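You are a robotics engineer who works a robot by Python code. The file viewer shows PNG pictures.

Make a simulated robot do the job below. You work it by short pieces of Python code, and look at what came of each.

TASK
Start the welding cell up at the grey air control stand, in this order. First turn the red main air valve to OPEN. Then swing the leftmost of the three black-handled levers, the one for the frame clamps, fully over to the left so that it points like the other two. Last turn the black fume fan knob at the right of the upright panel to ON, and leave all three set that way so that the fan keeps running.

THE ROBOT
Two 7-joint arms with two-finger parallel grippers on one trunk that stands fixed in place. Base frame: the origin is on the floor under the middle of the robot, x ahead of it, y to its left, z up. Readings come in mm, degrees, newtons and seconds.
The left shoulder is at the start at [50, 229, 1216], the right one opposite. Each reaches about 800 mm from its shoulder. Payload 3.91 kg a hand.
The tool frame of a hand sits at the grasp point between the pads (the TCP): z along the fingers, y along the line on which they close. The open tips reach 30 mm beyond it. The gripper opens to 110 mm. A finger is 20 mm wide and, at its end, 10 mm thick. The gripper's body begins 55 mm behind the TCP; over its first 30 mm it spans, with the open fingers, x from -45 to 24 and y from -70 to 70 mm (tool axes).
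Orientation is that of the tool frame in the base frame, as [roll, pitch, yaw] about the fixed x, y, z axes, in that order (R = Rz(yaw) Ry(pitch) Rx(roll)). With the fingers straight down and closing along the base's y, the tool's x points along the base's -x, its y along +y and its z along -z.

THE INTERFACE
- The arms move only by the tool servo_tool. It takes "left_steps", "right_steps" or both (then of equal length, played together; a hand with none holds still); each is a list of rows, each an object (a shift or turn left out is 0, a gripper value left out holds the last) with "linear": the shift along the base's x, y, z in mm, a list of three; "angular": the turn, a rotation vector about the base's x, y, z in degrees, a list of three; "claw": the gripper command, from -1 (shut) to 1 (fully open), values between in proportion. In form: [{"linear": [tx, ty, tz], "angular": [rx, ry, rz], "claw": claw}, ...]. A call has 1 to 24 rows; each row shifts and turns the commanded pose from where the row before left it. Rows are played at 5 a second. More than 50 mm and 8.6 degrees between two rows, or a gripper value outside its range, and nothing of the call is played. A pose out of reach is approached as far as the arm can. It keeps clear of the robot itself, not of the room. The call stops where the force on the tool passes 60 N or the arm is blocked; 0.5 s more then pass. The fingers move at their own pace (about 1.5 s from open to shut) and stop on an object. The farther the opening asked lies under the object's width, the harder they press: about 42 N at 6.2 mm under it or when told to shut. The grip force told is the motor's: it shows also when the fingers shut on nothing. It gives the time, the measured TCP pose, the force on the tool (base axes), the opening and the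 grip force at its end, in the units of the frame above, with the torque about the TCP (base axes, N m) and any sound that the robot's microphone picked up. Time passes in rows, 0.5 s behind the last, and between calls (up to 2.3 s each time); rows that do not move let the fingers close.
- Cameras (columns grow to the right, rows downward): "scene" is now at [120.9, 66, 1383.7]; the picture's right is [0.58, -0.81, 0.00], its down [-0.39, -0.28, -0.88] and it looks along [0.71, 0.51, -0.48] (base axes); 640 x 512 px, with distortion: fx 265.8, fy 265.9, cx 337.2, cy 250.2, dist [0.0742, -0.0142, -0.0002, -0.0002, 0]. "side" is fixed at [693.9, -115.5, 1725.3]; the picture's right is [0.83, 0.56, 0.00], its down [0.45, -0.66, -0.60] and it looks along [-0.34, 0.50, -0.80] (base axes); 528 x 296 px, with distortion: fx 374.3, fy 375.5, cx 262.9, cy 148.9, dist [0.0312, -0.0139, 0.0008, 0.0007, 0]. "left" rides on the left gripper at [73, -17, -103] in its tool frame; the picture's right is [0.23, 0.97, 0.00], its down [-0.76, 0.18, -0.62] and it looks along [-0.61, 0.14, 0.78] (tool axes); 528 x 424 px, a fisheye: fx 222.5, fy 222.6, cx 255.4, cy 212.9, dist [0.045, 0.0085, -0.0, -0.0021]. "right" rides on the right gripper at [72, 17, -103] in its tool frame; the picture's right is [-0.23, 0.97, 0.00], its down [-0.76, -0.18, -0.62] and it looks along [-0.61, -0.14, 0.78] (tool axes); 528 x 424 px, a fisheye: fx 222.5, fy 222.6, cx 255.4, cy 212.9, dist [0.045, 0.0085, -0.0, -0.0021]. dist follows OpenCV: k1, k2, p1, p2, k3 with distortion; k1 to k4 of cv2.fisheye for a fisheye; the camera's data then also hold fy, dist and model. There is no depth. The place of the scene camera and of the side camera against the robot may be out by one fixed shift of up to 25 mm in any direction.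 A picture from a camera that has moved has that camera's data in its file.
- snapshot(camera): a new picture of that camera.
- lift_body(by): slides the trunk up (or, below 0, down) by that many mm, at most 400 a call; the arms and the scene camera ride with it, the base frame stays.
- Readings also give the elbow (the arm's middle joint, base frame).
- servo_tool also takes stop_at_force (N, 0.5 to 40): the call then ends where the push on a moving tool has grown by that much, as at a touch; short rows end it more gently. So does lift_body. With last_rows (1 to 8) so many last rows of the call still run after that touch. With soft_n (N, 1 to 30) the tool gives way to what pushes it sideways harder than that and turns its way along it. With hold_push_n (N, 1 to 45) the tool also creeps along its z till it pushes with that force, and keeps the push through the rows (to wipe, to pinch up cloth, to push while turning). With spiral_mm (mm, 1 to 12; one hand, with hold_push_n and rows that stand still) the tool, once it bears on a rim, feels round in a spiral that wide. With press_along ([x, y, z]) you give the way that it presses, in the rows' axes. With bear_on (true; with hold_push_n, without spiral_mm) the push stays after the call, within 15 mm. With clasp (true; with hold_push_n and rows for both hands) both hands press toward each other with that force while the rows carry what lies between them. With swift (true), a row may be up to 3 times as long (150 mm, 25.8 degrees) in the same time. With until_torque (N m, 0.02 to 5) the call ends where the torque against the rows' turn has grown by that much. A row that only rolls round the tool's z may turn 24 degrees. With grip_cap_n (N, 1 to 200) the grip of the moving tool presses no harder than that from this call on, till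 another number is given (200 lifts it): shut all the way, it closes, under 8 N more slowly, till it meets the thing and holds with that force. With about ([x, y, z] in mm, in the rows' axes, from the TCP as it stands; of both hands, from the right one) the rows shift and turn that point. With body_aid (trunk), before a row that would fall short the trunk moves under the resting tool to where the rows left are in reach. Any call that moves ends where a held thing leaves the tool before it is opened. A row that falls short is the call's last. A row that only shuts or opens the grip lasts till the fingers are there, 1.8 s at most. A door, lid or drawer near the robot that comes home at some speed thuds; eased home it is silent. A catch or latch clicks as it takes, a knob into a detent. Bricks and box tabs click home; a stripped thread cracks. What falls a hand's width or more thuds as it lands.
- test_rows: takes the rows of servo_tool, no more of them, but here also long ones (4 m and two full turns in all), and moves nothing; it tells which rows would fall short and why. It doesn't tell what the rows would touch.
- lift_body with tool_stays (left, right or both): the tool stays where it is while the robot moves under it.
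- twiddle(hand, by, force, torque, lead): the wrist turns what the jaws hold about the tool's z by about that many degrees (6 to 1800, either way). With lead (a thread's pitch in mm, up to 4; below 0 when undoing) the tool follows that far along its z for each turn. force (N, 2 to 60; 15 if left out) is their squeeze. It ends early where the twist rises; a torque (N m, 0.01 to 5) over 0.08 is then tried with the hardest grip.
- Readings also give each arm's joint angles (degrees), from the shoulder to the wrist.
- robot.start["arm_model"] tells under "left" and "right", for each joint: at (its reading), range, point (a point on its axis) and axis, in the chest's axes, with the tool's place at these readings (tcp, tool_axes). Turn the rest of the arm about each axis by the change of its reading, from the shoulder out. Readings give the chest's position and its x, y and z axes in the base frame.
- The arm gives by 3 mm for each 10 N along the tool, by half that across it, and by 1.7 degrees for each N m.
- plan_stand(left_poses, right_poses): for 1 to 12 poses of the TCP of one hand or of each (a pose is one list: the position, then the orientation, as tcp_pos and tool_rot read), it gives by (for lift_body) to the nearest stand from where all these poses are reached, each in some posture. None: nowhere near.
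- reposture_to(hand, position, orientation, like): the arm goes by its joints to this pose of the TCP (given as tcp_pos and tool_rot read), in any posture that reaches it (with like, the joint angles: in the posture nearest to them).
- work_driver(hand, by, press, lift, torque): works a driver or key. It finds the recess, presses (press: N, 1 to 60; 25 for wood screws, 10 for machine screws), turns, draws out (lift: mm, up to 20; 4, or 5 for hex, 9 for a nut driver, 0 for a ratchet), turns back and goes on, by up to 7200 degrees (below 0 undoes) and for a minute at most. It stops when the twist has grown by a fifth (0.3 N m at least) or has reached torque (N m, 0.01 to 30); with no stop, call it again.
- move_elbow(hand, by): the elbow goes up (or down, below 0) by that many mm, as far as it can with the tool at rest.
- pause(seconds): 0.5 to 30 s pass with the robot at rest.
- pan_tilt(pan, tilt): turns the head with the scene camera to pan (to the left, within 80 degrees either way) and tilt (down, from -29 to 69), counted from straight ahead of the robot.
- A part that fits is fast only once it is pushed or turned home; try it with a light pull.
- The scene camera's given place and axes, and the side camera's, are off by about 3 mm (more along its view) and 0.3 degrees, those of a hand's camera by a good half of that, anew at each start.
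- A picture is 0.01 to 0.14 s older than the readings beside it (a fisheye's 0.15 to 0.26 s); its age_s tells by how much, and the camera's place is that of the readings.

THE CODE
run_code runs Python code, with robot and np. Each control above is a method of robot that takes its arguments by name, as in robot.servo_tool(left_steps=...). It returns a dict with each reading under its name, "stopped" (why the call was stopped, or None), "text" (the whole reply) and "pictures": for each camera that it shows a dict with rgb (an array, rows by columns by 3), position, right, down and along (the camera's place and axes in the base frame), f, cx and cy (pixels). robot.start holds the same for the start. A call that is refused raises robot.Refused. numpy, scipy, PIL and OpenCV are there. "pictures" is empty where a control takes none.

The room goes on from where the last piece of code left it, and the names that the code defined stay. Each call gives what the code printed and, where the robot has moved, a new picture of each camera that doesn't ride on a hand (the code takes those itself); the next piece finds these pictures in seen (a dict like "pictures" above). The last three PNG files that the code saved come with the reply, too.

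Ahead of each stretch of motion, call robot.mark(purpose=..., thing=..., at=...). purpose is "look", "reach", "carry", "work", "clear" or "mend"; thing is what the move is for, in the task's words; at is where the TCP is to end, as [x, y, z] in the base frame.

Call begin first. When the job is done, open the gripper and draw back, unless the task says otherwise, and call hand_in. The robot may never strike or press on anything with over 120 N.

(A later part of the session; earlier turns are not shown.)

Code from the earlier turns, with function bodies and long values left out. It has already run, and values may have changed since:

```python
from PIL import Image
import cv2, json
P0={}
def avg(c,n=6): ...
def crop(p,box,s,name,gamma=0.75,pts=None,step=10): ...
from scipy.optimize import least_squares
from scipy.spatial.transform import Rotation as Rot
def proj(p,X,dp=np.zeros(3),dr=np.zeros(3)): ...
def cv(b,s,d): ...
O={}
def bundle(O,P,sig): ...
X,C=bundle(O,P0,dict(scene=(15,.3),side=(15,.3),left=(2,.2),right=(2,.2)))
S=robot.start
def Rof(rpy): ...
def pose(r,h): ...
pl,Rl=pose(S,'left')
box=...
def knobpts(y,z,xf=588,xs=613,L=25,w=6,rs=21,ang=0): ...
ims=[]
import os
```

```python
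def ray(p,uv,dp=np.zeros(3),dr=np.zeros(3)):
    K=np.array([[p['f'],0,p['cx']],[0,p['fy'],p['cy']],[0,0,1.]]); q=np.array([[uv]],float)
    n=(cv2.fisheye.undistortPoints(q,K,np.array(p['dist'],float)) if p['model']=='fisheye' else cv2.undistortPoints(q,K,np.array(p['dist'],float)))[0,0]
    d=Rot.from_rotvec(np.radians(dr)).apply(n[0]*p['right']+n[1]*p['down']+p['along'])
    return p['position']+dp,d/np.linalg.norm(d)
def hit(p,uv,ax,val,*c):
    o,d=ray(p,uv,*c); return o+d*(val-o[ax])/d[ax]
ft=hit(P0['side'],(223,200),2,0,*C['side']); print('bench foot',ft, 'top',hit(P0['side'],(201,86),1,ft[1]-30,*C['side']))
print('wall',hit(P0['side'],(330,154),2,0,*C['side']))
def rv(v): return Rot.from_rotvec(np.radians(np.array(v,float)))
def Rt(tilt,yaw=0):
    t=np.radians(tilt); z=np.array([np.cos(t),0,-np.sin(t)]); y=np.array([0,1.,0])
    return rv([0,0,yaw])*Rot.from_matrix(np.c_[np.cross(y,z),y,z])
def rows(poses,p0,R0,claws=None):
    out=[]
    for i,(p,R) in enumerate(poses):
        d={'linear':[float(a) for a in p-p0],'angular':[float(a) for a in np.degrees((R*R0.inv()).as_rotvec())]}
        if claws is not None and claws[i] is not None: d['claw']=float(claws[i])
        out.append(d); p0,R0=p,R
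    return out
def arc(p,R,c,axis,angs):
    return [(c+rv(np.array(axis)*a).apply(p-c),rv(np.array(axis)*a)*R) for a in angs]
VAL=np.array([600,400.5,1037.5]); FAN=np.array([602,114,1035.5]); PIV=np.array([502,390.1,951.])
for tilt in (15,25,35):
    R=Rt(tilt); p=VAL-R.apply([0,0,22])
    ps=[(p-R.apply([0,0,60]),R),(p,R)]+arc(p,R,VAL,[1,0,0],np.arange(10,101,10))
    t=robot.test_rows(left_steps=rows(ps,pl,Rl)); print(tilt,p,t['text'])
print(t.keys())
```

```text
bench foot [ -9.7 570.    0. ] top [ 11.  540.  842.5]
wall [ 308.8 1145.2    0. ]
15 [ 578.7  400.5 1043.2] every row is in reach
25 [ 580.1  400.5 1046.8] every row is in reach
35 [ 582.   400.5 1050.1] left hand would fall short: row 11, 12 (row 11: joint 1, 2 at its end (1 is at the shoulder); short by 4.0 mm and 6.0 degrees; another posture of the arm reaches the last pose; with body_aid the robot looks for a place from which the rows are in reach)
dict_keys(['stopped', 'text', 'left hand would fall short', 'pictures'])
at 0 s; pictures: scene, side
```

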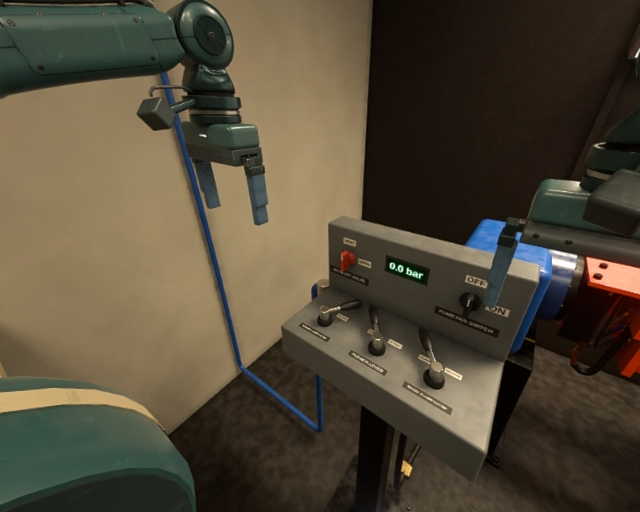

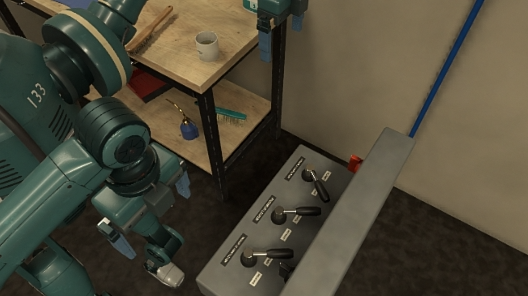

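```python
AM=S['arm_model']
def fk(h,q,chest=np.array([0.5,0.2,1215.8])):
    m=AM[h]; R=Rot.identity(); t=np.zeros(3); pts=[];axs=[]
    for i in range(7):
        a=np.array(m['axis'][i]);c=np.array(m['point'][i])
        pts.append(R.apply(c)+t+chest);axs.append(R.apply(a))
        Ri=rv(a/np.linalg.norm(a)*(q[i]-m['at'][i])); t=t+R.apply(c-Ri.apply(c)); R=R*Ri
    return R.apply(m['tcp'])+t+chest,R*Rot.from_matrix(np.array(m['tool_axes']).T),np.array(pts),np.array(axs)
def ik(h,q,p,R,**k):
    q=np.array(q,float); rg=np.array(AM[h]['range'])
    for _ in range(60):
        a,B,pts,axs=fk(h,q,**k)
        e=np.r_[(p-a)/300,(R*B.inv()).as_rotvec()]
        if np.linalg.norm(e)<1e-4:break
        J=np.vstack([np.cross(axs,a-pts).T/300,axs.T])
        q=np.clip(q+np.degrees(J.T@np.linalg.solve(J@J.T+1e-3*np.eye(6),e)),rg[:,0],rg[:,1])
    return q,np.linalg.norm(e)
def interp(p0,R0,p1,R1,n):
    w=(R1*R0.inv()).as_rotvec()
    return [(p0+(p1-p0)*s,Rot.from_rotvec(w*s)*R0) for s in np.arange(1,n+1)/n]
def sim(h,q,ps,every=1,**k):
    for i,(p,R) in enumerate(ps):
        q,e=ik(h,q,p,R,**k)
        if i%every==every-1 or i==len(ps)-1:
            pts=fk(h,q,**k)[2]; print(i,q,'el',pts[3],'wr',pts[5],round(e,3))
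    return q
for tilt in (15,25):
    R=Rt(tilt); p=VAL-R.apply([0,0,22]); pre=p-R.apply([0,0,60])
    ps=interp(pl,Rl,pre,R,12)+interp(pre,R,p,R,3)+arc(p,R,VAL,[1,0,0],np.arange(7.5,91,7.5))
    sim('left',S['left_joint angles'],ps,3)
pr,Rr=pose(S,'right')
for tilt in (15,25):
    R=Rt(tilt); p=FAN-R.apply([0,0,22]); pre=p-R.apply([0,0,60])
    ps=interp(pr,Rr,pre,R,12)+interp(pre,R,p,R,3)+arc(p,R,FAN,[1,0,0],np.arange(7.5,91,7.5))
    sim('right',S['right_joint angles'],ps,3)
```

```text
2 [  6.3 109.3  10.4 106.2 107.4 -82.3  18.8] el [  58.4  520.6 1323.2] wr [ 342.4  442.3 1383.2] 0.0
5 [ 25.5  98.8 -13.2 117.1  86.1 -63.6  27.9] el [  49.6  536.2 1262.9] wr [ 326.9  428.4 1305.8] 0.0
8 [ 27.1  97.4 -31.9 122.1  52.4 -37.2  51.1] el [  52.1  538.  1249.7] wr [ 323.7  414.5 1212.4] 0.0
11 [ 25.2  85.1 -43.7 117.4  -7.1 -30.8  92.5] el [  80.7  536.9 1185.3] wr [ 337.3  400.5 1107.9] 0.0
14 [ 33.9  72.2 -46.4 104.7   2.3 -28.1  75.9] el [ 122.4  520.  1133.5] wr [ 395.2  400.5 1092.3] 0.0
17 [ 37.9  70.9 -51.8 106.5  -4.4 -37.   60.3] el [ 131.4  517.1 1131.7] wr [ 395.2  379.5 1088.1] 0.0
20 [ 40.3  69.1 -56.5 107.1 -12.9 -44.5  45.3] el [ 140.3  512.9 1126.8] wr [ 395.2  361.7 1076.2] 0.0
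23 [ 41.8  67.4 -61.  106.4 -22.7 -49.9  31.1] el [ 147.8  508.7 1121.5] wr [ 395.2  349.9 1058.4] 0.0
26 [ 42.9  66.1 -65.4 104.5 -33.  -53.4  17.5] el [ 153.3  505.3 1117.3] wr [ 395.2  345.7 1037.5] 0.0
2 [  2.6 112.   12.4 103.9 110.3 -82.9  17.6] el [  64.5  515.  1336.8] wr [ 351.6  442.3 1389.1] 0.0
5 [  6.  102.    6.1 113.1  92.  -66.7  26.1] el [  63.3  532.  1283.8] wr [ 342.9  428.4 1322. ] 0.0
8 [  8.3  90.9  -3.7 118.4  65.9 -51.8  37.1] el [  69.7  539.2 1222.1] wr [ 342.5  414.4 1242.2] 0.0
11 [  6.6  72.8  -8.3 116.8  34.1 -41.7  44.8] el [  81.   524.4 1124.2] wr [ 353.4  400.5 1152.4] 0.0
14 [ 22.6  61.4 -20.5 104.3  33.8 -41.9  34.6] el [ 127.3  497.9 1080.1] wr [ 407.8  400.5 1127. ] 0.0
17 [ 25.8  59.5 -26.3 107.1  16.3 -50.4  28.3] el [ 138.4  491.8 1075.1] wr [ 407.8  366.2 1120.2] 0.0
20 [ 28.2  57.6 -33.1 108.1  -0.3 -56.6  20. ] el [ 148.  485. 1069.] wr [ 407.8  337.2 1100.8] 0.0
23 [ 29.6  56.1 -40.  106.9 -16.6 -60.3  11.2] el [ 154.4  479.3 1063.6] wr [ 407.8  317.8 1071.7] 0.0
26 [ 30.5  55.4 -46.5 103.9 -32.4 -61.7   2.8] el [ 157.6  476.1 1060.7] wr [ 407.8  311.  1037.4] 0.0
2 [106.1   7.3 -82.2  92.1 -92.4  97.5 -95.5] el [ 347.6 -248.3 1304.5] wr [ 381.1   45.9 1356.9] 0.0
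5 [ 105.2    4.3  -91.8   98.  -112.5   89.7  -85.9] el [ 350.4 -231.9 1296.6] wr [ 353.4   68.6 1287.6] 0.0
8 [ 102.7   -1.9 -103.8   98.  -134.7   86.9  -73.3] el [ 353.1 -198.9 1279.3] wr [ 337.9   91.3 1202.4] 0.0
11 [  97.3  -11.  -117.    89.5 -155.3   88.6  -61.2] el [ 350.2 -152.4 1244.8] wr [ 339.3  114.1 1105.9] 0.0
14 [  94.2  -11.7 -119.3   76.6 -157.1   77.9  -63.8] el [ 350.5 -149.1 1228.1] wr [ 397.2  114.1 1090.4] 0.0
17 [  93.    -7.3 -118.1   80.8 -164.    74.5  -41.7] el [ 355.8 -171.9 1222.2] wr [ 397.2   93.1 1086.2] 0.0
20 [ 100.2  -10.1 -129.4   83.3 -164.    69.8   -6.6] el [ 350.5 -159.3 1256.6] wr [ 397.2   75.2 1074.3] 0.0
23 [ 106.4  -17.4 -142.4   83.9 -164.    68.6   31.4] el [ 335.2 -124.4 1283.1] wr [ 397.2   63.3 1056.5] 0.0
26 [ 106.2  -21.8 -147.    82.4 -164.    72.4   61. ] el [ 327.8 -103.7 1278.7] wr [ 392.4   67.3 1040. ] 0.057
2 [106.    6.8 -81.4  89.6 -90.3  98.5 -97.2] el [ 347.9 -245.9 1304. ] wr [ 390.2   45.9 1362.7] 0.0
5 [ 105.     4.2  -89.5   94.1 -107.5   90.4  -90.2] el [ 350.6 -231.4 1296.2] wr [ 369.4   68.6 1303.8] 0.0
8 [ 103.    -0.7  -99.5   94.5 -126.5   85.4  -80.2] el [ 353.1 -205.1 1282.1] wr [ 356.7   91.3 1232.2] 0.0
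11 [  98.9   -7.9 -110.5   88.9 -145.5   84.1  -69.3] el [ 352.3 -167.4 1256.1] wr [ 355.5  114.1 1150.5] 0.0
14 [  94.9   -9.3 -113.3   76.1 -147.8   74.3  -72.7] el [ 353.  -160.4 1233.9] wr [ 409.9  114.1 1125.1] 0.0
17 [  91.    -1.7 -109.1   82.9 -158.6   68.3  -53.3] el [ 359.9 -200.7 1214.4] wr [ 409.9   79.8 1118.3] 0.0
20 [ 100.6   -2.9 -124.6   87.  -164.    59.   -12.8] el [ 356.1 -196.4 1261.5] wr [ 409.9   50.7 1098.9] 0.003
23 [ 113.3  -18.5 -147.    88.1 -164.    57.8   44.4] el [ 323.9 -120.  1315.3] wr [ 402.    44.  1075.7] 0.12
26 [ 110.1  -22.4 -147.    86.5 -164.    67.4   73. ] el [ 321.5 -100.7 1297.2] wr [ 382.9   64.  1053.3] 0.282
at 0 s; pictures: none, as the robot has not moved
```

```python
def ease(n,a=2):
    w=np.ones(n)
    for i in range(min(a,n//2)): w[i]=w[-1-i]=(i+1)/(a+1)
    return np.cumsum(w)/w.sum()
def line(p0,R0,p1,R1,n,a=2):
    w=(R1*R0.inv()).as_rotvec()
    return [(p0+(p1-p0)*s,Rot.from_rotvec(w*s)*R0) for s in ease(n,a)]
def cl(w): return 2*w/110-1
def show(r,h='left'):
    print('stopped:',r['stopped'],'t',r.get('clock'))
    for k in r:
        if k.startswith(h) or 'sound' in k or 'chest position' in k: print(' ',k,r[k])
RV=Rt(20); gV=VAL-RV.apply([0,0,23]); preV=gV-RV.apply([0,0,50])
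ps=line(pl,Rl,preV,RV,12)
st=rows(ps,pl,Rl,[cl(40)]*12)
full=ps+[(gV,RV)]+arc(gV,RV,VAL,[1,0,0],np.arange(12,97,12))
t=robot.test_rows(left_steps=rows(full,pl,Rl)); print(t['text'])
if 'every row' in t['text']:
    robot.mark(purpose='reach',thing='red main air valve',at=[float(a) for a in gV])
    r=robot.servo_tool(left_steps=st); print(r['text']); print(preV,RV.as_euler('xyz',degrees=True))
    P1=avg('left',4); crop(P1,(0,0,528,424),2,'a.png',step=50)
    q=proj(P1,knobpts(400.5,1037.5,xf=590,rs=19)); m=q.mean(0).astype(int)
    crop(P1,(m[0]-70,m[1]-70,m[0]+70,m[1]+70),7,'b.png',pts=q)
```

```text
every row is in reach
clock: 2.8
left_tcp_pos: [529.6, 399.7, 1062.4]
left_tool_rot: [-179.8, 70.0, -180.0]
left_wrist_force: [-0.2, 0.2, 0.4]
left_torque: [0.01, -0.01, 0.02]
left_gripper_width: 39.8
left_gripper_force: 0.0
left_joint angles: [9.6, 77.1, -18.6, 115.7, 19.0, -33.4, 61.5]
left_elbow: [80.0, 528.9, 1147.7]
right_tcp_pos: [415.4, 23.3, 1217.0]
right_tool_rot: [179.9, 0.0, 180.0]
right_wrist_force: [-0.4, 0.0, 0.1]
right_torque: [-0.03, 0.02, -0.02]
right_gripper_width: 110.3
right_gripper_force: 0.2
right_joint angles: [106.4, 7.9, -75.5, 83.1, -75.1, 108.0, -100.3]
right_elbow: [345.9, -251.0, 1309.8]
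left joints allow a turn about the tool's z of: [250.0, -230.0]
trunk travel left (down, up): [-436.0, 67.0]
chest position: [-0.0, -1.3, 1216.9]
chest axes: [[1.0, 0.0, 0.0], [0.0, 1.0, 0.0], [0.0, 0.0, 1.0]]
head pan, tilt: [35.8, 28.7]
[ 531.4  400.5 1062.5] [180.  70. 180.]
at 3 s; pictures: scene, side, a.png, b.png
```

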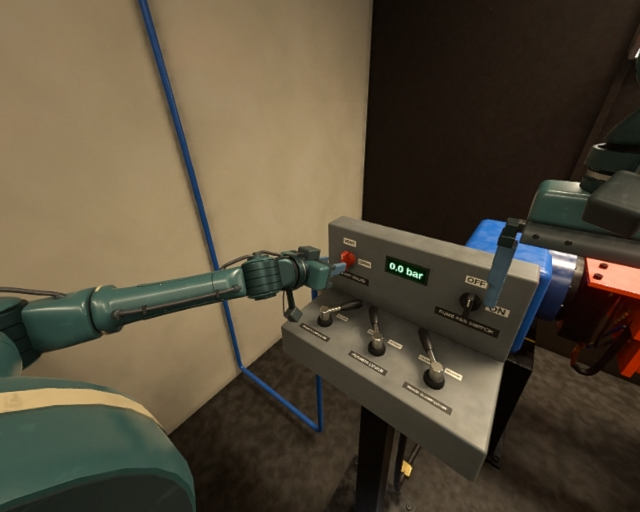

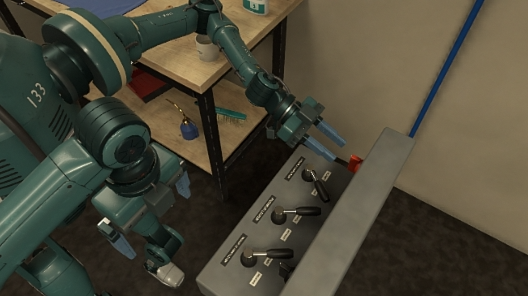

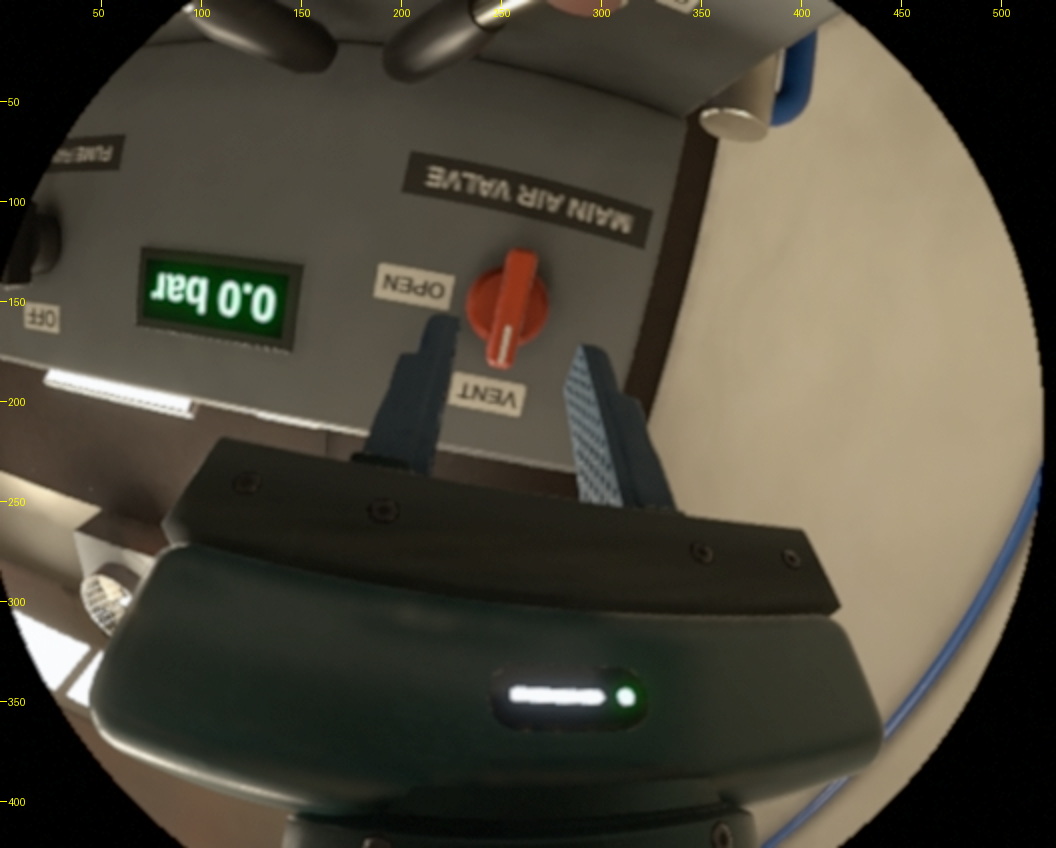

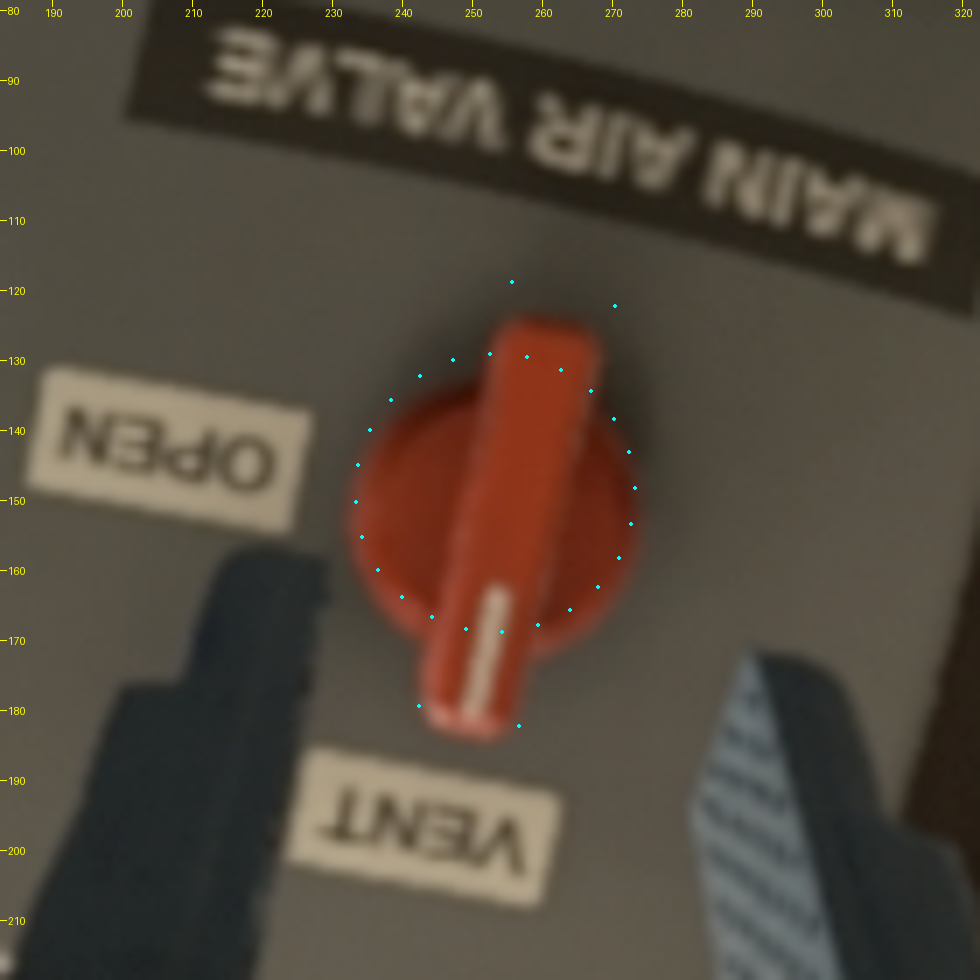

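```python
print(m)
O['l1']=cv((m[0]-70,m[1]-70),7,dict(OPEN=(170,449),VENT=(424,826),rw=(486,652)))
O['l1'].update(cv((0,0),2,dict(LM=(526,197),OFF=(42,319),t1=(397,65),t2=(322,58))))
P0['l1']=P1
X,C=bundle(O,P0,dict(scene=(15,.3),side=(15,.3),left=(2,.2),right=(2,.2),l1=(1.5,.2)))
print(C)
for k in X: print(k,X[k],[ (c,float(np.round(np.linalg.norm(proj(P0[c],X[k],*C[c])[0]-O[c][k]),1))) for c in O if k in O[c]])
e=cv((m[0]-70,m[1]-70),7,dict(sk=(494,520),bar=(512,526)))
for cc in [(),C['l1']]:
    print(hit(P1,e['sk'],0,618,*cc),hit(P1,e['bar'],0,591,*cc))
rr=robot.snapshot(camera='left'); print(rr.keys(), P1['position'], preV+RV.apply([73,-17,-103]))
pa,Ra=pose(r,'left')
fp=np.array([[x,y,30] for x in(-10,10) for y in (-30,-20,20,30)])
crop(P1,(180,130,340,260),7,'a.png',pts=proj(P1,pa+Ra.apply(fp)),gamma=.5)
print(pa+Ra.apply([73,-17,-103]), pl+Rl.apply([73,-17,-103]),P0['left']['position'])
```

```text
[253 149]
{'side': (array([ 4.2, 17.5, -4.3]), array([-0.1, -0.1,  0.1])), 'left': (array([ 0.3, -0.1, -0.6]), array([-0.1, -0.1,  0. ])), 'right': (array([ 1.8, -0.3,  2.6]), array([ 0. , -0. , -0.1])), 'scene': (array([ 7.4, 15.3, -4.3]), array([ 0.2, -0. , -0.1])), 'l1': (array([-1.4, -0. , -0.5]), array([ 0.1,  0. , -0. ]))}
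BR [624.3  32.2 922.5] [('left', 0.2), ('right', 0.2), ('scene', 0.3)]
FL [433.4 466.4 918.7] [('side', 0.4), ('left', 0.5), ('right', 0.3), ('scene', 0.2)]
FR [435.   31.4 916.5] [('side', 0.5), ('left', 0.2), ('right', 0.2), ('scene', 0.2)]
L1 [464.3 389.8 919.7] [('side', 0.4), ('left', 0.2), ('right', 0.3), ('scene', 0.2)]
L2 [464.4 249.7 918.3] [('side', 0.4), ('left', 0.4), ('right', 0.1), ('scene', 0.3)]
L3 [464.5 129.5 917.6] [('side', 0.3), ('left', 0.4), ('right', 0.3), ('scene', 0.6)]
LM [621.3 398.3 987.7] [('left', 0.8), ('scene', 0.4), ('l1', 0.2)]
OFF [ 621.6  114.8 1084.6] [('left', 0.1), ('scene', 0.6), ('l1', 0.3)]
ON [ 626.9   69.5 1033.7] [('right', 0.3), ('scene', 0.3)]
OPEN [ 622.9  355.8 1039.3] [('right', 0.3), ('scene', 0.1), ('l1', 0.1)]
UBL [ 688.1  466.  1119.8] [('side', 0.1), ('right', 0.3), ('scene', 0.5)]
UFL [ 624.7  467.2 1117.4] [('side', 0.1), ('right', 0.2), ('scene', 0.1)]
UFR [ 627.1   30.9 1114.2] [('left', 0.1), ('scene', 0.1)]
VENT [ 622.5  400.3 1084.6] [('right', 0.3), ('scene', 0.1), ('l1', 0.1)]
bw [ 588.8  114.3 1054.8] [('left', 2.4), ('right', 0.4), ('scene', 0.2)]
h1 [503.2 389.5 959.5] [('side', 0.3), ('left', 0.3), ('right', 0.4), ('scene', 0.5)]
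h2 [503.3 250.6 958.1] [('side', 0.4), ('left', 0.3), ('right', 0.4), ('scene', 0.2)]
h3 [503.8 130.  958.7] [('side', 0.2), ('left', 0.2), ('right', 0.2), ('scene', 0.2)]
l1l [540.9 415.8 919.6] [('side', 0.0), ('left', 0.0)]
l1r [541.8 365.2 918.6] [('right', 0.1), ('scene', 0.1)]
l2r [540.7 224.1 919.8] [('side', 0.1), ('right', 0.1), ('scene', 0.2)]
l3r [540.7 104.  918.9] [('side', 0.1), ('right', 0.3), ('scene', 0.2)]
rw [ 590.6  400.8 1054.5] [('left', 0.3), ('right', 0.6), ('scene', 0.2), ('l1', 0.2)]
s1 [535.  366.5 954.9] [('side', 0.8), ('left', 1.1), ('right', 0.8), ('scene', 0.3)]
s2 [535.8 271.9 954.4] [('side', 0.5), ('right', 0.4), ('scene', 0.4)]
s3 [536.3 152.9 952.5] [('side', 0.7), ('left', 0.4), ('scene', 0.6)]
t1 [581.5 335.9 952.5] [('side', 0.2), ('left', 0.4), ('right', 0.2), ('scene', 0.2), ('l1', 0.2)]
t2 [582.7 304.8 952.2] [('side', 0.2), ('right', 0.8), ('scene', 0.8), ('l1', 0.3)]
t3 [582.7 184.4 953.4] [('side', 0.1), ('left', 2.1), ('scene', 1.3)]
[ 618.   400.6 1040.8] [ 591.   400.7 1039.7]
[ 618.   400.5 1040.2] [ 591.   400.6 1039.2]
dict_keys(['stopped', 'text', 'taken', 'pictures']) [ 409.9  384.3 1031. ] [ 409.6  383.5 1029.1]
[ 407.8  383.1 1029.1] [ 291.5  439.5 1354.5] [ 292.1  439.4 1356.7]
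at 3 s; pictures: a.png
```

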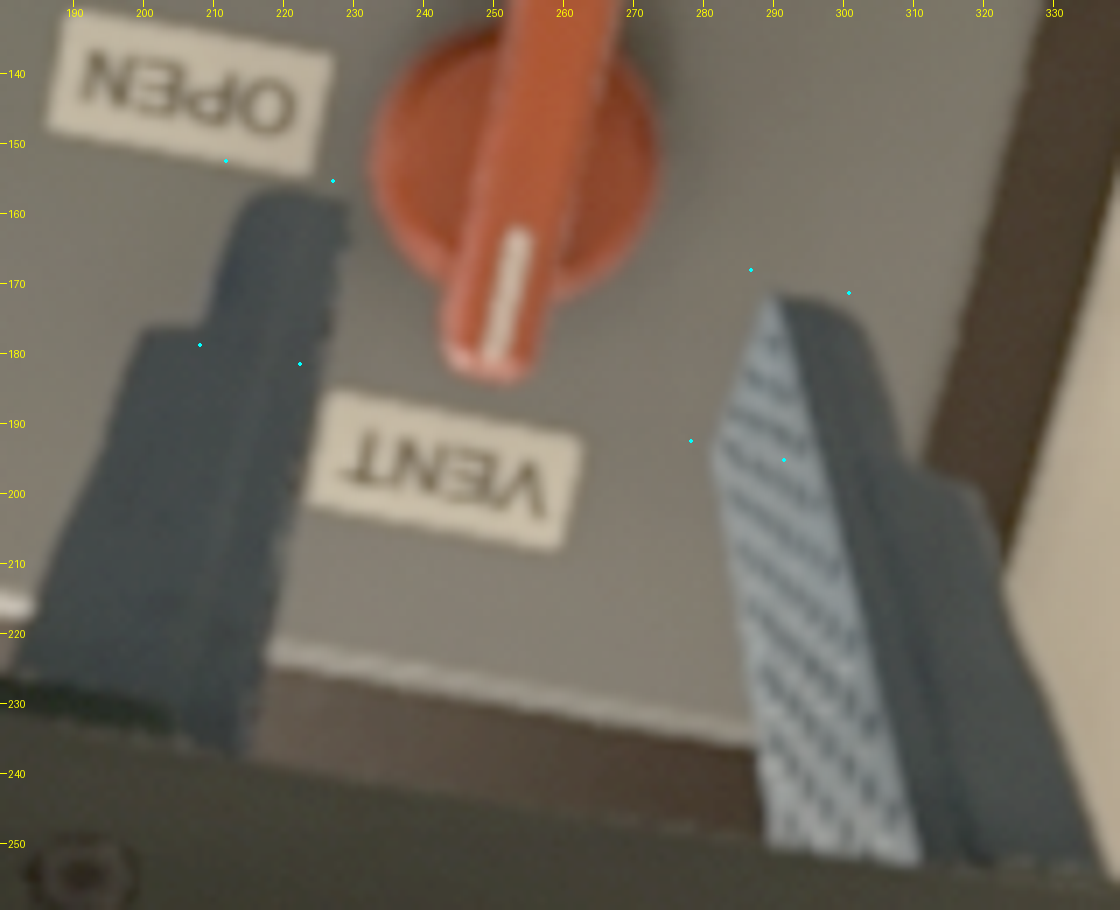

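```python
VAL=np.array([600,400.5,1039.5]); gV=VAL-RV.apply([0,0,23])
ps=line(preV,RV,gV,RV,5,1)
r=robot.servo_tool(left_steps=rows(ps,preV,RV,[cl(28)]*5),stop_at_force=8); show(r)
if r['stopped'] is None:
    r=robot.servo_tool(left_steps=[{'claw':-1}]); show(r)
print(gV)
P2=avg('left',2); crop(P2,(100,40,420,280),3,'a.png',step=50)
```

```text
stopped: stopped in row 5 (left hand): the force on the tool changed by as much as was asked; the commanded pose now lies on the row's line, as far along as the tool got t 5.5
  left_tcp_pos [574.9, 400.5, 1050.6]
  left_tool_rot [-179.8, 70.0, -179.9]
  left_wrist_force [-0.2, 0.4, -0.1]
  left_torque [-0.01, -0.02, 0.0]
  left_gripper_width 27.6
  left_gripper_force 0.1
  left_joint angles [22.4, 67.2, -26.7, 106.1, 23.7, -33.8, 49.2]
  left_elbow [114.5, 511.6, 1103.9]
  left joints allow a turn about the tool's z of [280.0, -230.0]
  chest position [-0.3, -1.3, 1216.9]
[ 578.4  400.5 1047.4]
at 6 s; pictures: scene, side, a.png
```

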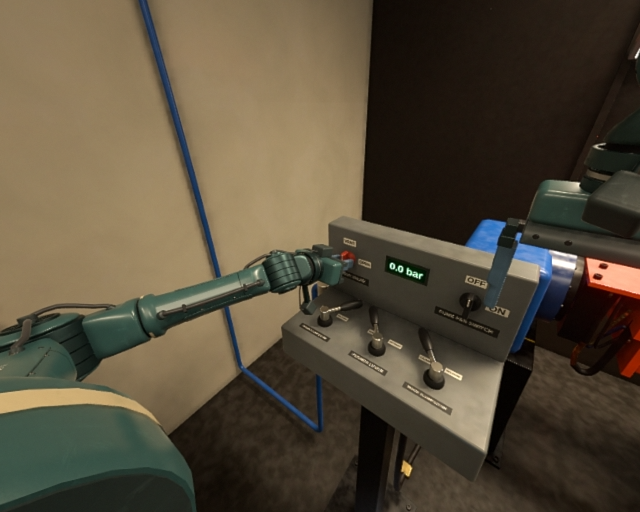

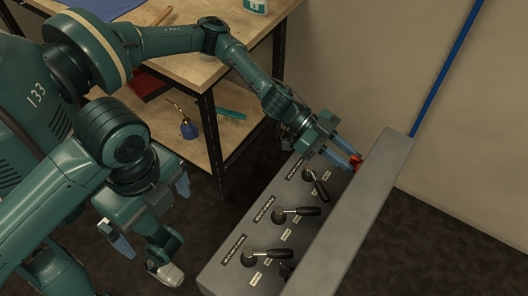

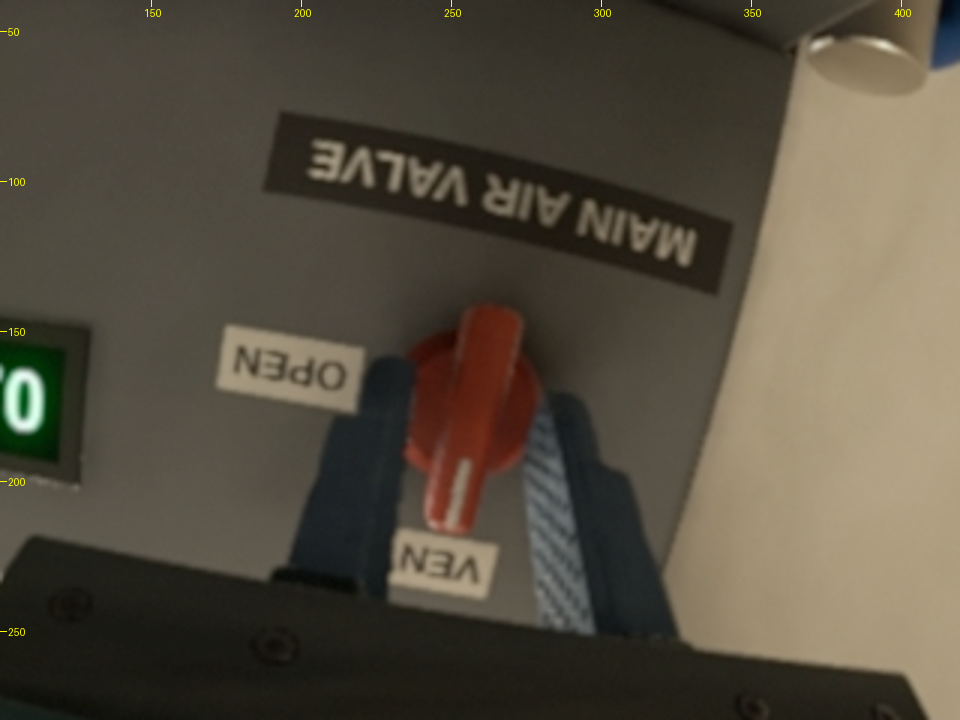

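```python
r=robot.servo_tool(left_steps=[{'claw':-1}]); show(r)
pa,Ra=pose(r,'left')
if 6<r['left_gripper_width']<16 and np.linalg.norm(r['left_wrist_force'])<15:
    end=arc(pa,Ra,VAL,[1,0,0],[90])[0][0]
    robot.mark(purpose='work',thing='red main air valve',at=[float(a) for a in end])
    angs=[3,5]+[7]*10+[5,3,2,2]; print(sum(angs))
    r=robot.servo_tool(left_steps=[{'angular':[a,0,0]} for a in angs],about=[float(a) for a in VAL-pa],until_torque=1.0)
    print(r['text'])
P2=avg('left',2); crop(P2,(0,0,528,424),2,'a.png',step=50)
crop(avg('scene',2),(275,205,455,385),5,'b.png')
```

```text
stopped: None t 6.3
  left_tcp_pos [573.3, 400.2, 1048.7]
  left_tool_rot [-179.9, 70.1, 179.9]
  left_wrist_force [-0.6, -2.0, 0.3]
  left_mean force [-0.19, -0.72, 0.31]
  left_torque [0.01, -0.08, 0.05]
  left_gripper_width 10.9
  left_gripper_force 42.0
  left_joint angles [22.2, 67.1, -26.6, 106.1, 23.4, -33.8, 49.3]
  left_elbow [114.9, 511.6, 1103.8]
  left joints allow a turn about the tool's z of [280.0, -230.0]
  chest position [-0.0, -1.5, 1216.9]
90
clock: 9.8
left_tcp_pos: [572.7, 391.5, 1040.7]
left_tool_rot: [90.1, 0.2, 109.8]
left_wrist_force: [-2.1, -1.9, 0.5]
left_torque: [-0.1, -0.1, 0.02]
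left_gripper_width: 10.9
left_gripper_force: 41.9
left_joint angles: [30.0, 60.0, -47.9, 105.9, -32.1, -56.6, 6.5]
left_elbow: [148.2, 491.1, 1079.4]
right_tcp_pos: [415.2, 23.3, 1217.1]
right_tool_rot: [179.9, 0.0, 180.0]
right_wrist_force: [-0.2, 0.3, -0.4]
right_torque: [-0.01, 0.05, -0.01]
right_gripper_width: 110.3
right_gripper_force: 0.1
right_joint angles: [106.4, 7.9, -75.5, 83.1, -75.1, 108.0, -100.3]
right_elbow: [345.9, -251.0, 1309.8]
left joints allow a turn about the tool's z of: [200.0, -270.0]
trunk travel left (down, up): [-436.0, 67.0]
chest position: [-0.2, -1.4, 1217.1]
chest axes: [[1.0, 0.0, 0.0002], [0.0, 1.0, 0.0001], [-0.0002, -0.0001, 1.0]]
head pan, tilt: [35.8, 28.7]
heard: click
at 10 s; pictures: scene, side, a.png, b.png
```

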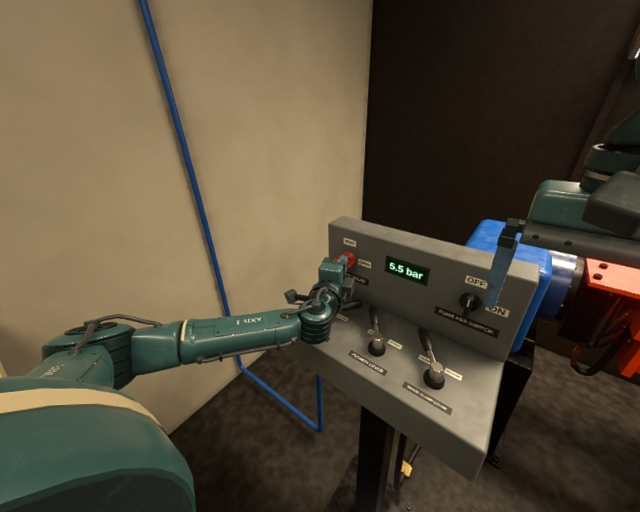

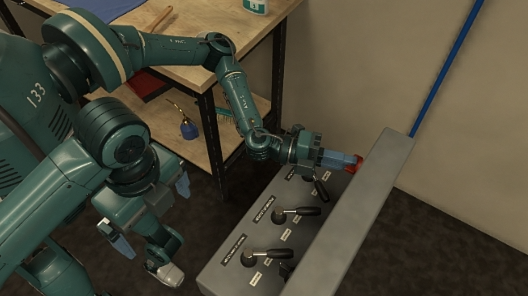

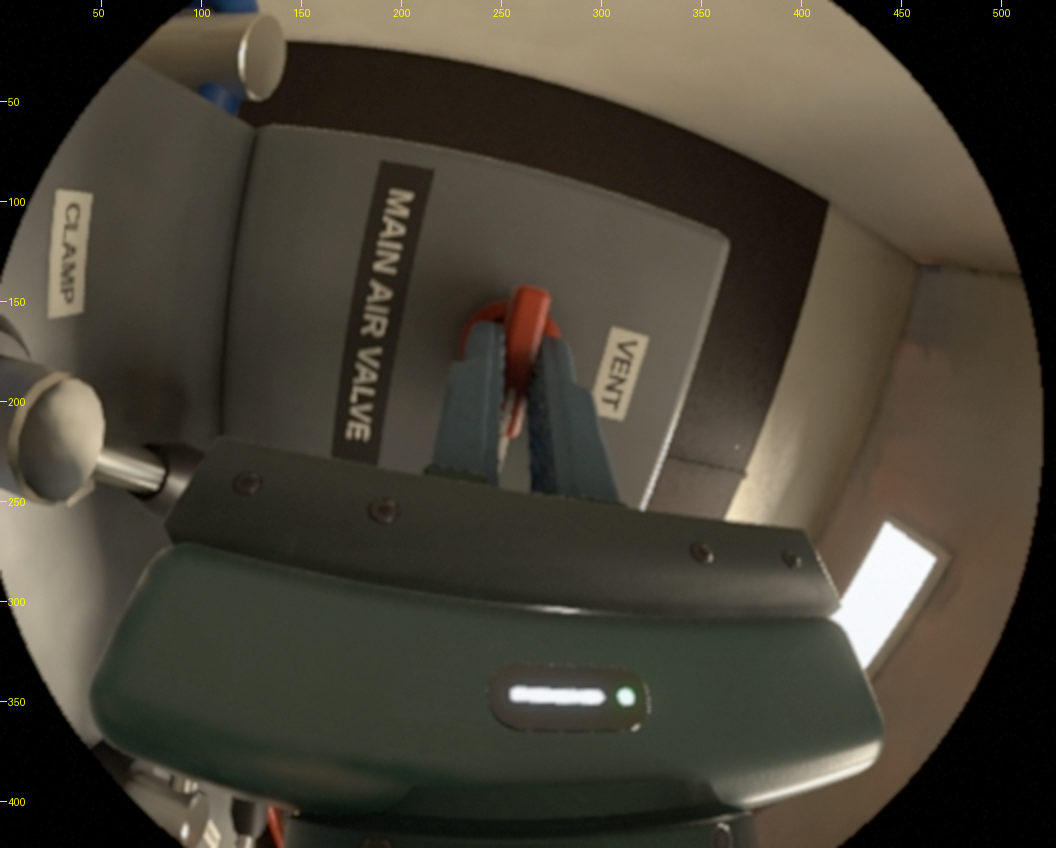

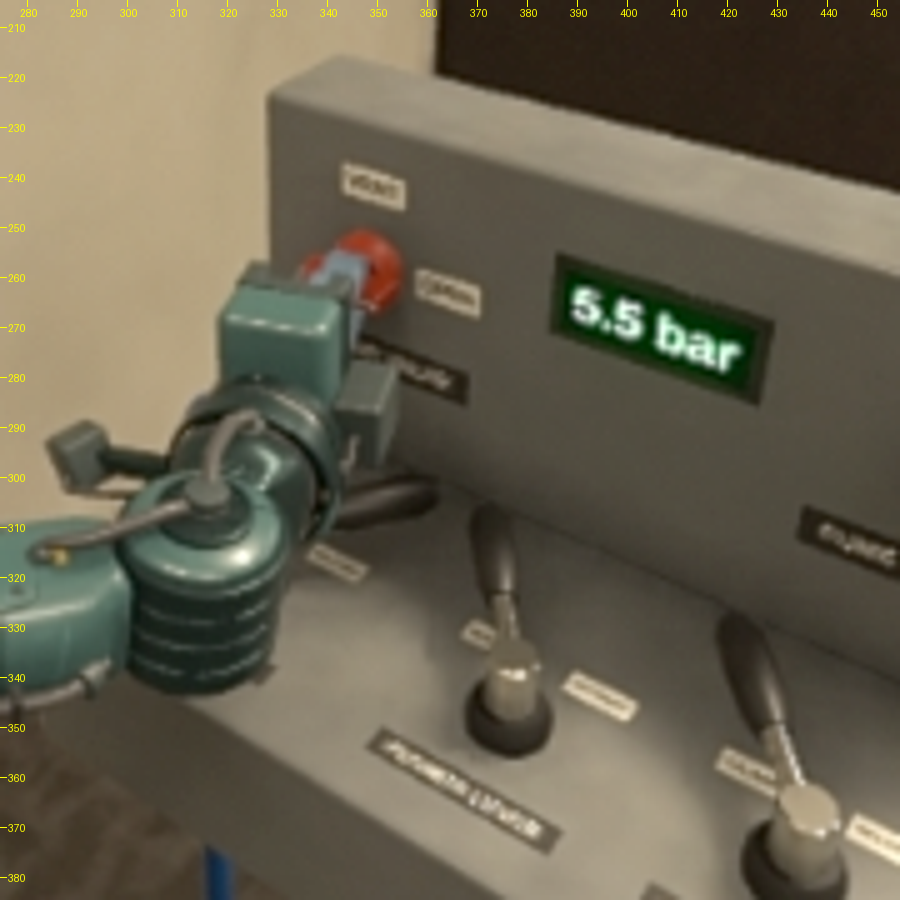

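```python
from scipy.interpolate import PchipInterpolator
from scipy.spatial.transform import Slerp
def boxpts(x,y,z,d=6):
    g=np.meshgrid(*[np.linspace(a,b,max(2,int((b-a)/d)+1)) for a,b in(x,y,z)]); return np.c_[g[0].ravel(),g[1].ravel(),g[2].ravel()]
def grip(w):
    h=w/2
    f=np.vstack([boxpts((-10,10),(h,h+10),(5,30),4),boxpts((-10,10),(h,h+15),(-55,8),4)]); f=np.vstack([f,f*[1,-1,1]])
    b=np.vstack([boxpts((-24,24),(-70,70),(-110,-55)),boxpts((-45,24),(-30,30),(-115,-55)),boxpts((-45,45),(-45,45),(-240,-110),10),boxpts((60,110),(-40,0),(-150,-92),8)])
    return f,b
def dbox(Q,lo,hi): return np.linalg.norm(np.maximum(np.maximum(np.array(lo)-Q,Q-np.array(hi)),0),axis=1).min()
def dseg(Q,a,b,rad):
    a=np.array(a,float);b=np.array(b,float);s=np.clip((Q-a)@(b-a)/((b-a)@(b-a)),0,1); return (np.linalg.norm(Q-a-s[:,None]*(b-a),axis=1)-rad).min()
def dlever(Q,y,ang):
    u=np.array([np.cos(np.radians(ang)),np.sin(np.radians(ang)),0]);c=np.array([503.3,y,953.5])
    return min(dseg(Q,c+u*40,c+u*88,10),dseg(Q,c,c+u*40,5),dbox(Q,(492,y-11,919),(514,y+11,960)))
def clear(p,R,w,a1):
    Q=p+R.apply(np.vstack(grip(w)))
    return dict(desk=dbox(Q,(433,31,830),(690,467,919)),panel=dbox(Q,(623,31,900),(690,467,1118)),valve=min(dbox(Q,(590,376,1033),(623,425,1046)),dbox(Q,(607,381,1020),(623,420,1059))),l1=dlever(Q,389.7,a1),l2=dlever(Q,250.6,34.5),l3=dlever(Q,130,34.5),fan=dbox(Q,(590,108,1014),(623,121,1064)))
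def report(ps,w,a1):
    for i,(p,R) in enumerate(ps): print(i,p,{k:int(v) for k,v in clear(p,R,w,a1 if np.isscalar(a1) else a1[i]).items()})
def lim(st): return max(np.linalg.norm(s['linear']) for s in st),max(np.linalg.norm(s['angular']) for s in st)
pa,Ra=pose(r,'left'); qa=r['left_joint angles']
PIV=np.array([503.0,389.8,953.5]); A0=-34.6
RL=Rt(48,A0); pad=PIV+rv([0,0,A0]).apply([66,0,0]); gL=pad-RL.apply([0,0,15]); preL=gL-RL.apply([0,0,55])
Ts=np.array([0,3,9,17]); Pw=np.array([pa,pa+[-34,-8,2],[515,380,1042],preL])
sp=PchipInterpolator(Ts,Pw); ss=np.r_[0,0,ease(15)]
sl=Slerp([0,1],Rot.concatenate([Ra,RL]))
psT=[(sp(i+1),sl(min(1,ss[i]))) for i in range(17)]
print(lim(rows(psT,pa,Ra))); report(psT,38,A0)
psG=line(preL,RL,gL,RL,4,1); report(psG,38,A0)
an=np.arange(7,78,14); psA=arc(gL,RL,PIV,[0,0,1],an); report(psA,20,A0+an)
sim('left',qa,psT+psG+psA,3)
print(robot.test_rows(left_steps=rows(psT+psG[-1:]+psA,pa,Ra))['text'])
```

```text
(np.float64(14.005698648132112), np.float64(6.921202033486584))
0 [ 559.1  388.2 1041.6] {'desk': 52, 'panel': 32, 'valve': 10, 'l1': 11, 'l2': 63, 'l3': 157, 'fan': 216}
1 [ 547.2  385.3 1042.4] {'desk': 53, 'panel': 44, 'valve': 14, 'l1': 12, 'l2': 66, 'l3': 159, 'fan': 218}
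2 [ 538.7  383.5 1042.7] {'desk': 54, 'panel': 52, 'valve': 22, 'l1': 18, 'l2': 71, 'l3': 161, 'fan': 219}
3 [ 532.6  382.6 1042.7] {'desk': 57, 'panel': 56, 'valve': 28, 'l1': 27, 'l2': 74, 'l3': 165, 'fan': 220}
4 [ 527.1  381.8 1042.6] {'desk': 62, 'panel': 60, 'valve': 31, 'l1': 39, 'l2': 74, 'l3': 170, 'fan': 221}
5 [ 522.2  381.1 1042.5] {'desk': 67, 'panel': 64, 'valve': 34, 'l1': 45, 'l2': 76, 'l3': 175, 'fan': 223}
6 [ 518.4  380.7 1042.4] {'desk': 74, 'panel': 66, 'valve': 36, 'l1': 42, 'l2': 80, 'l3': 177, 'fan': 225}
7 [ 515.9  380.3 1042.2] {'desk': 80, 'panel': 68, 'valve': 36, 'l1': 40, 'l2': 82, 'l3': 181, 'fan': 227}
8 [ 515.  380. 1042.] {'desk': 81, 'panel': 68, 'valve': 35, 'l1': 39, 'l2': 81, 'l3': 182, 'fan': 229}
9 [ 515.   379.8 1041. ] {'desk': 80, 'panel': 67, 'valve': 34, 'l1': 38, 'l2': 80, 'l3': 180, 'fan': 231}
10 [ 515.1  379.6 1038.7] {'desk': 79, 'panel': 67, 'valve': 34, 'l1': 37, 'l2': 78, 'l3': 177, 'fan': 233}
11 [ 515.2  379.4 1035.2] {'desk': 76, 'panel': 66, 'valve': 33, 'l1': 36, 'l2': 76, 'l3': 174, 'fan': 236}
12 [ 515.5  379.2 1030.6] {'desk': 74, 'panel': 66, 'valve': 34, 'l1': 35, 'l2': 73, 'l3': 171, 'fan': 234}
13 [ 515.9  379.1 1025.2] {'desk': 71, 'panel': 66, 'valve': 37, 'l1': 32, 'l2': 71, 'l3': 168, 'fan': 232}
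14 [ 516.6  379.  1019.1] {'desk': 67, 'panel': 66, 'valve': 42, 'l1': 29, 'l2': 68, 'l3': 165, 'fan': 230}
15 [ 517.5  378.9 1012.5] {'desk': 63, 'panel': 66, 'valve': 46, 'l1': 25, 'l2': 64, 'l3': 163, 'fan': 229}
16 [ 518.8  378.9 1005.5] {'desk': 57, 'panel': 65, 'valve': 49, 'l1': 20, 'l2': 60, 'l3': 161, 'fan': 229}
0 [523.8 375.4 998.7] {'desk': 50, 'panel': 60, 'valve': 47, 'l1': 15, 'l2': 52, 'l3': 155, 'fan': 225}
1 [533.9 368.5 985.1] {'desk': 37, 'panel': 49, 'valve': 34, 'l1': 9, 'l2': 36, 'l3': 144, 'fan': 218}
2 [544.  361.5 971.5] {'desk': 23, 'panel': 39, 'valve': 22, 'l1': 8, 'l2': 22, 'l3': 134, 'fan': 213}
3 [549.1 358.  964.6] {'desk': 16, 'panel': 34, 'valve': 20, 'l1': 8, 'l2': 16, 'l3': 130, 'fan': 210}
0 [552.6 363.9 964.6] {'desk': 16, 'panel': 36, 'valve': 26, 'l1': 0, 'l2': 24, 'l3': 143, 'fan': 208}
1 [557.4 376.6 964.6] {'desk': 16, 'panel': 34, 'valve': 28, 'l1': 0, 'l2': 40, 'l3': 148, 'fan': 203}
2 [559.  390.2 964.6] {'desk': 16, 'panel': 36, 'valve': 34, 'l1': 0, 'l2': 55, 'l3': 148, 'fan': 205}
3 [557.2 403.7 964.6] {'desk': 16, 'panel': 34, 'valve': 28, 'l1': 0, 'l2': 50, 'l3': 146, 'fan': 211}
4 [552.2 416.4 964.6] {'desk': 16, 'panel': 37, 'valve': 26, 'l1': 0, 'l2': 47, 'l3': 148, 'fan': 208}
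5 [544.3 427.5 964.6] {'desk': 16, 'panel': 44, 'valve': 21, 'l1': 0, 'l2': 47, 'l3': 151, 'fan': 204}
2 [ 26.1  65.  -47.1 114.7 -29.6 -61.3   7.9] el [ 126.1  503.9 1091.9] wr [ 359.8  319.7 1048.9] 0.0
5 [ 27.3  71.1 -43.5 120.9  -5.6 -59.7   8.5] el [ 115.2  518.1 1121.6] wr [ 347.2  328.7 1094.8] 0.0
8 [ 31.2  76.4 -40.5 120.7  23.4 -54.    6.4] el [ 107.8  527.4 1150.3] wr [ 353.4  354.3 1138.5] 0.0
11 [ 35.4  78.  -39.4 113.8  54.1 -49.   -3.1] el [ 107.7  529.7 1161.9] wr [ 374.8  391.8 1162.6] 0.0
14 [ 37.1  75.8 -38.7 102.8  83.4 -49.8 -17.1] el [ 115.9  526.7 1154.9] wr [ 402.5  435.9 1160. ] 0.0
17 [ 36.9  72.1 -38.9  96.7  90.2 -51.2 -21.9] el [ 127.3  520.3 1139.3] wr [ 419.1  447.6 1139.9] 0.0
20 [ 38.5  64.5 -41.5  91.1  84.9 -50.5 -22.2] el [ 152.7  503.2 1111.2] wr [ 444.3  430.2 1105.8] 0.0
23 [ 38.4  64.2 -43.9  98.7  48.5 -53.6  33.1] el [ 153.2  502.4 1109.4] wr [ 431.8  389.3 1105.8] 0.0
26 [ 40.2  55.3 -42.7  98.2  24.7 -83.2  72.8] el [ 182.6  476.4 1081.8] wr [ 450.4  341.8 1105.8] 0.0
every row is in reach
at 10 s; pictures: scene, side
```

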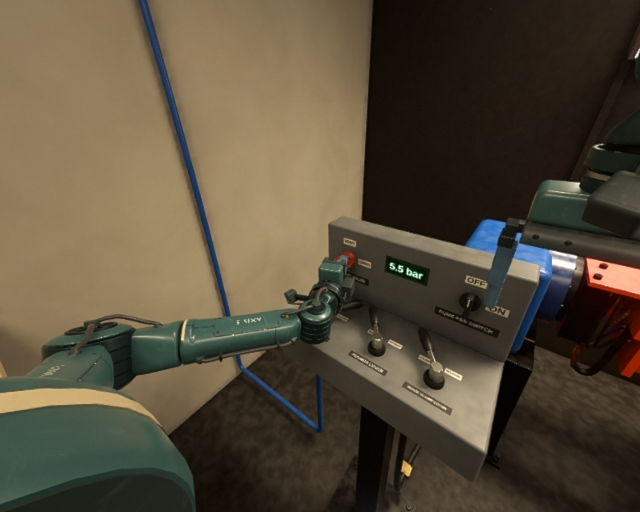

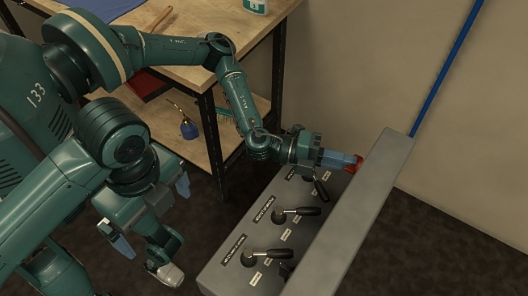

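```python
robot.mark(purpose='clear',thing='red main air valve',at=[float(a) for a in pa])
r=robot.servo_tool(left_steps=[{'claw':cl(40)}]); show(r)
if r['left_gripper_width']>30:
    robot.mark(purpose='reach',thing='leftmost black-handled lever (frame clamps)',at=[float(a) for a in gL])
    r=robot.servo_tool(left_steps=rows(psT,pa,Ra)); show(r); print(r.get('heard'),preL,RL.as_euler('xyz',degrees=True))
P3=avg('left',4)
def levpts(piv,ang):
    u=rv([0,0,ang]); return piv+u.apply([[a,0,0] for a in (39,66,95)]+[[0,0,6]]+[[66,10,0],[66,-10,0]])
crop(P3,(0,0,528,424),2,'a.png',step=50)
crop(P3,(160,50,360,250),5,'b.png',pts=proj(P3,levpts(PIV,A0)),gamma=.6)
crop(avg('scene',2),(275,205,455,385),5,'c.png')
```

```text
stopped: None t 10.5
  left_tcp_pos [574.7, 391.1, 1038.8]
  left_tool_rot [90.1, 0.0, 109.9]
  left_wrist_force [-0.1, 0.6, -0.1]
  left_mean force [-1.21, -0.56, -0.06]
  left_torque [-0.04, 0.0, -0.02]
  left_gripper_width 40.0
  left_gripper_force 0.0
  left_joint angles [30.1, 60.0, -47.9, 105.7, -32.1, -56.5, 6.5]
  left_elbow [146.3, 489.0, 1076.6]
  left joints allow a turn about the tool's z of [200.0, -270.0]
  chest position [0.2, -1.2, 1217.1]
stopped: None t 14.4
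  left_tcp_pos [520.1, 378.1, 1003.4]
  left_tool_rot [-179.8, 41.9, 145.6]
  left_wrist_force [-0.1, 0.5, 0.0]
  left_torque [0.0, 0.01, -0.02]
  left_gripper_width 40.0
  left_gripper_force 0.0
  left_joint angles [37.1, 73.1, -38.8, 97.1, 91.3, -51.6, -22.0]
  left_elbow [123.0, 523.9, 1143.7]
  left joints allow a turn about the tool's z of [150.0, -190.0]
  chest position [-0.0, -1.3, 1217.0]
None [ 518.8  378.9 1005.5] [180.   42.  145.4]
at 14 s; pictures: scene, side, a.png, b.png, c.png
```

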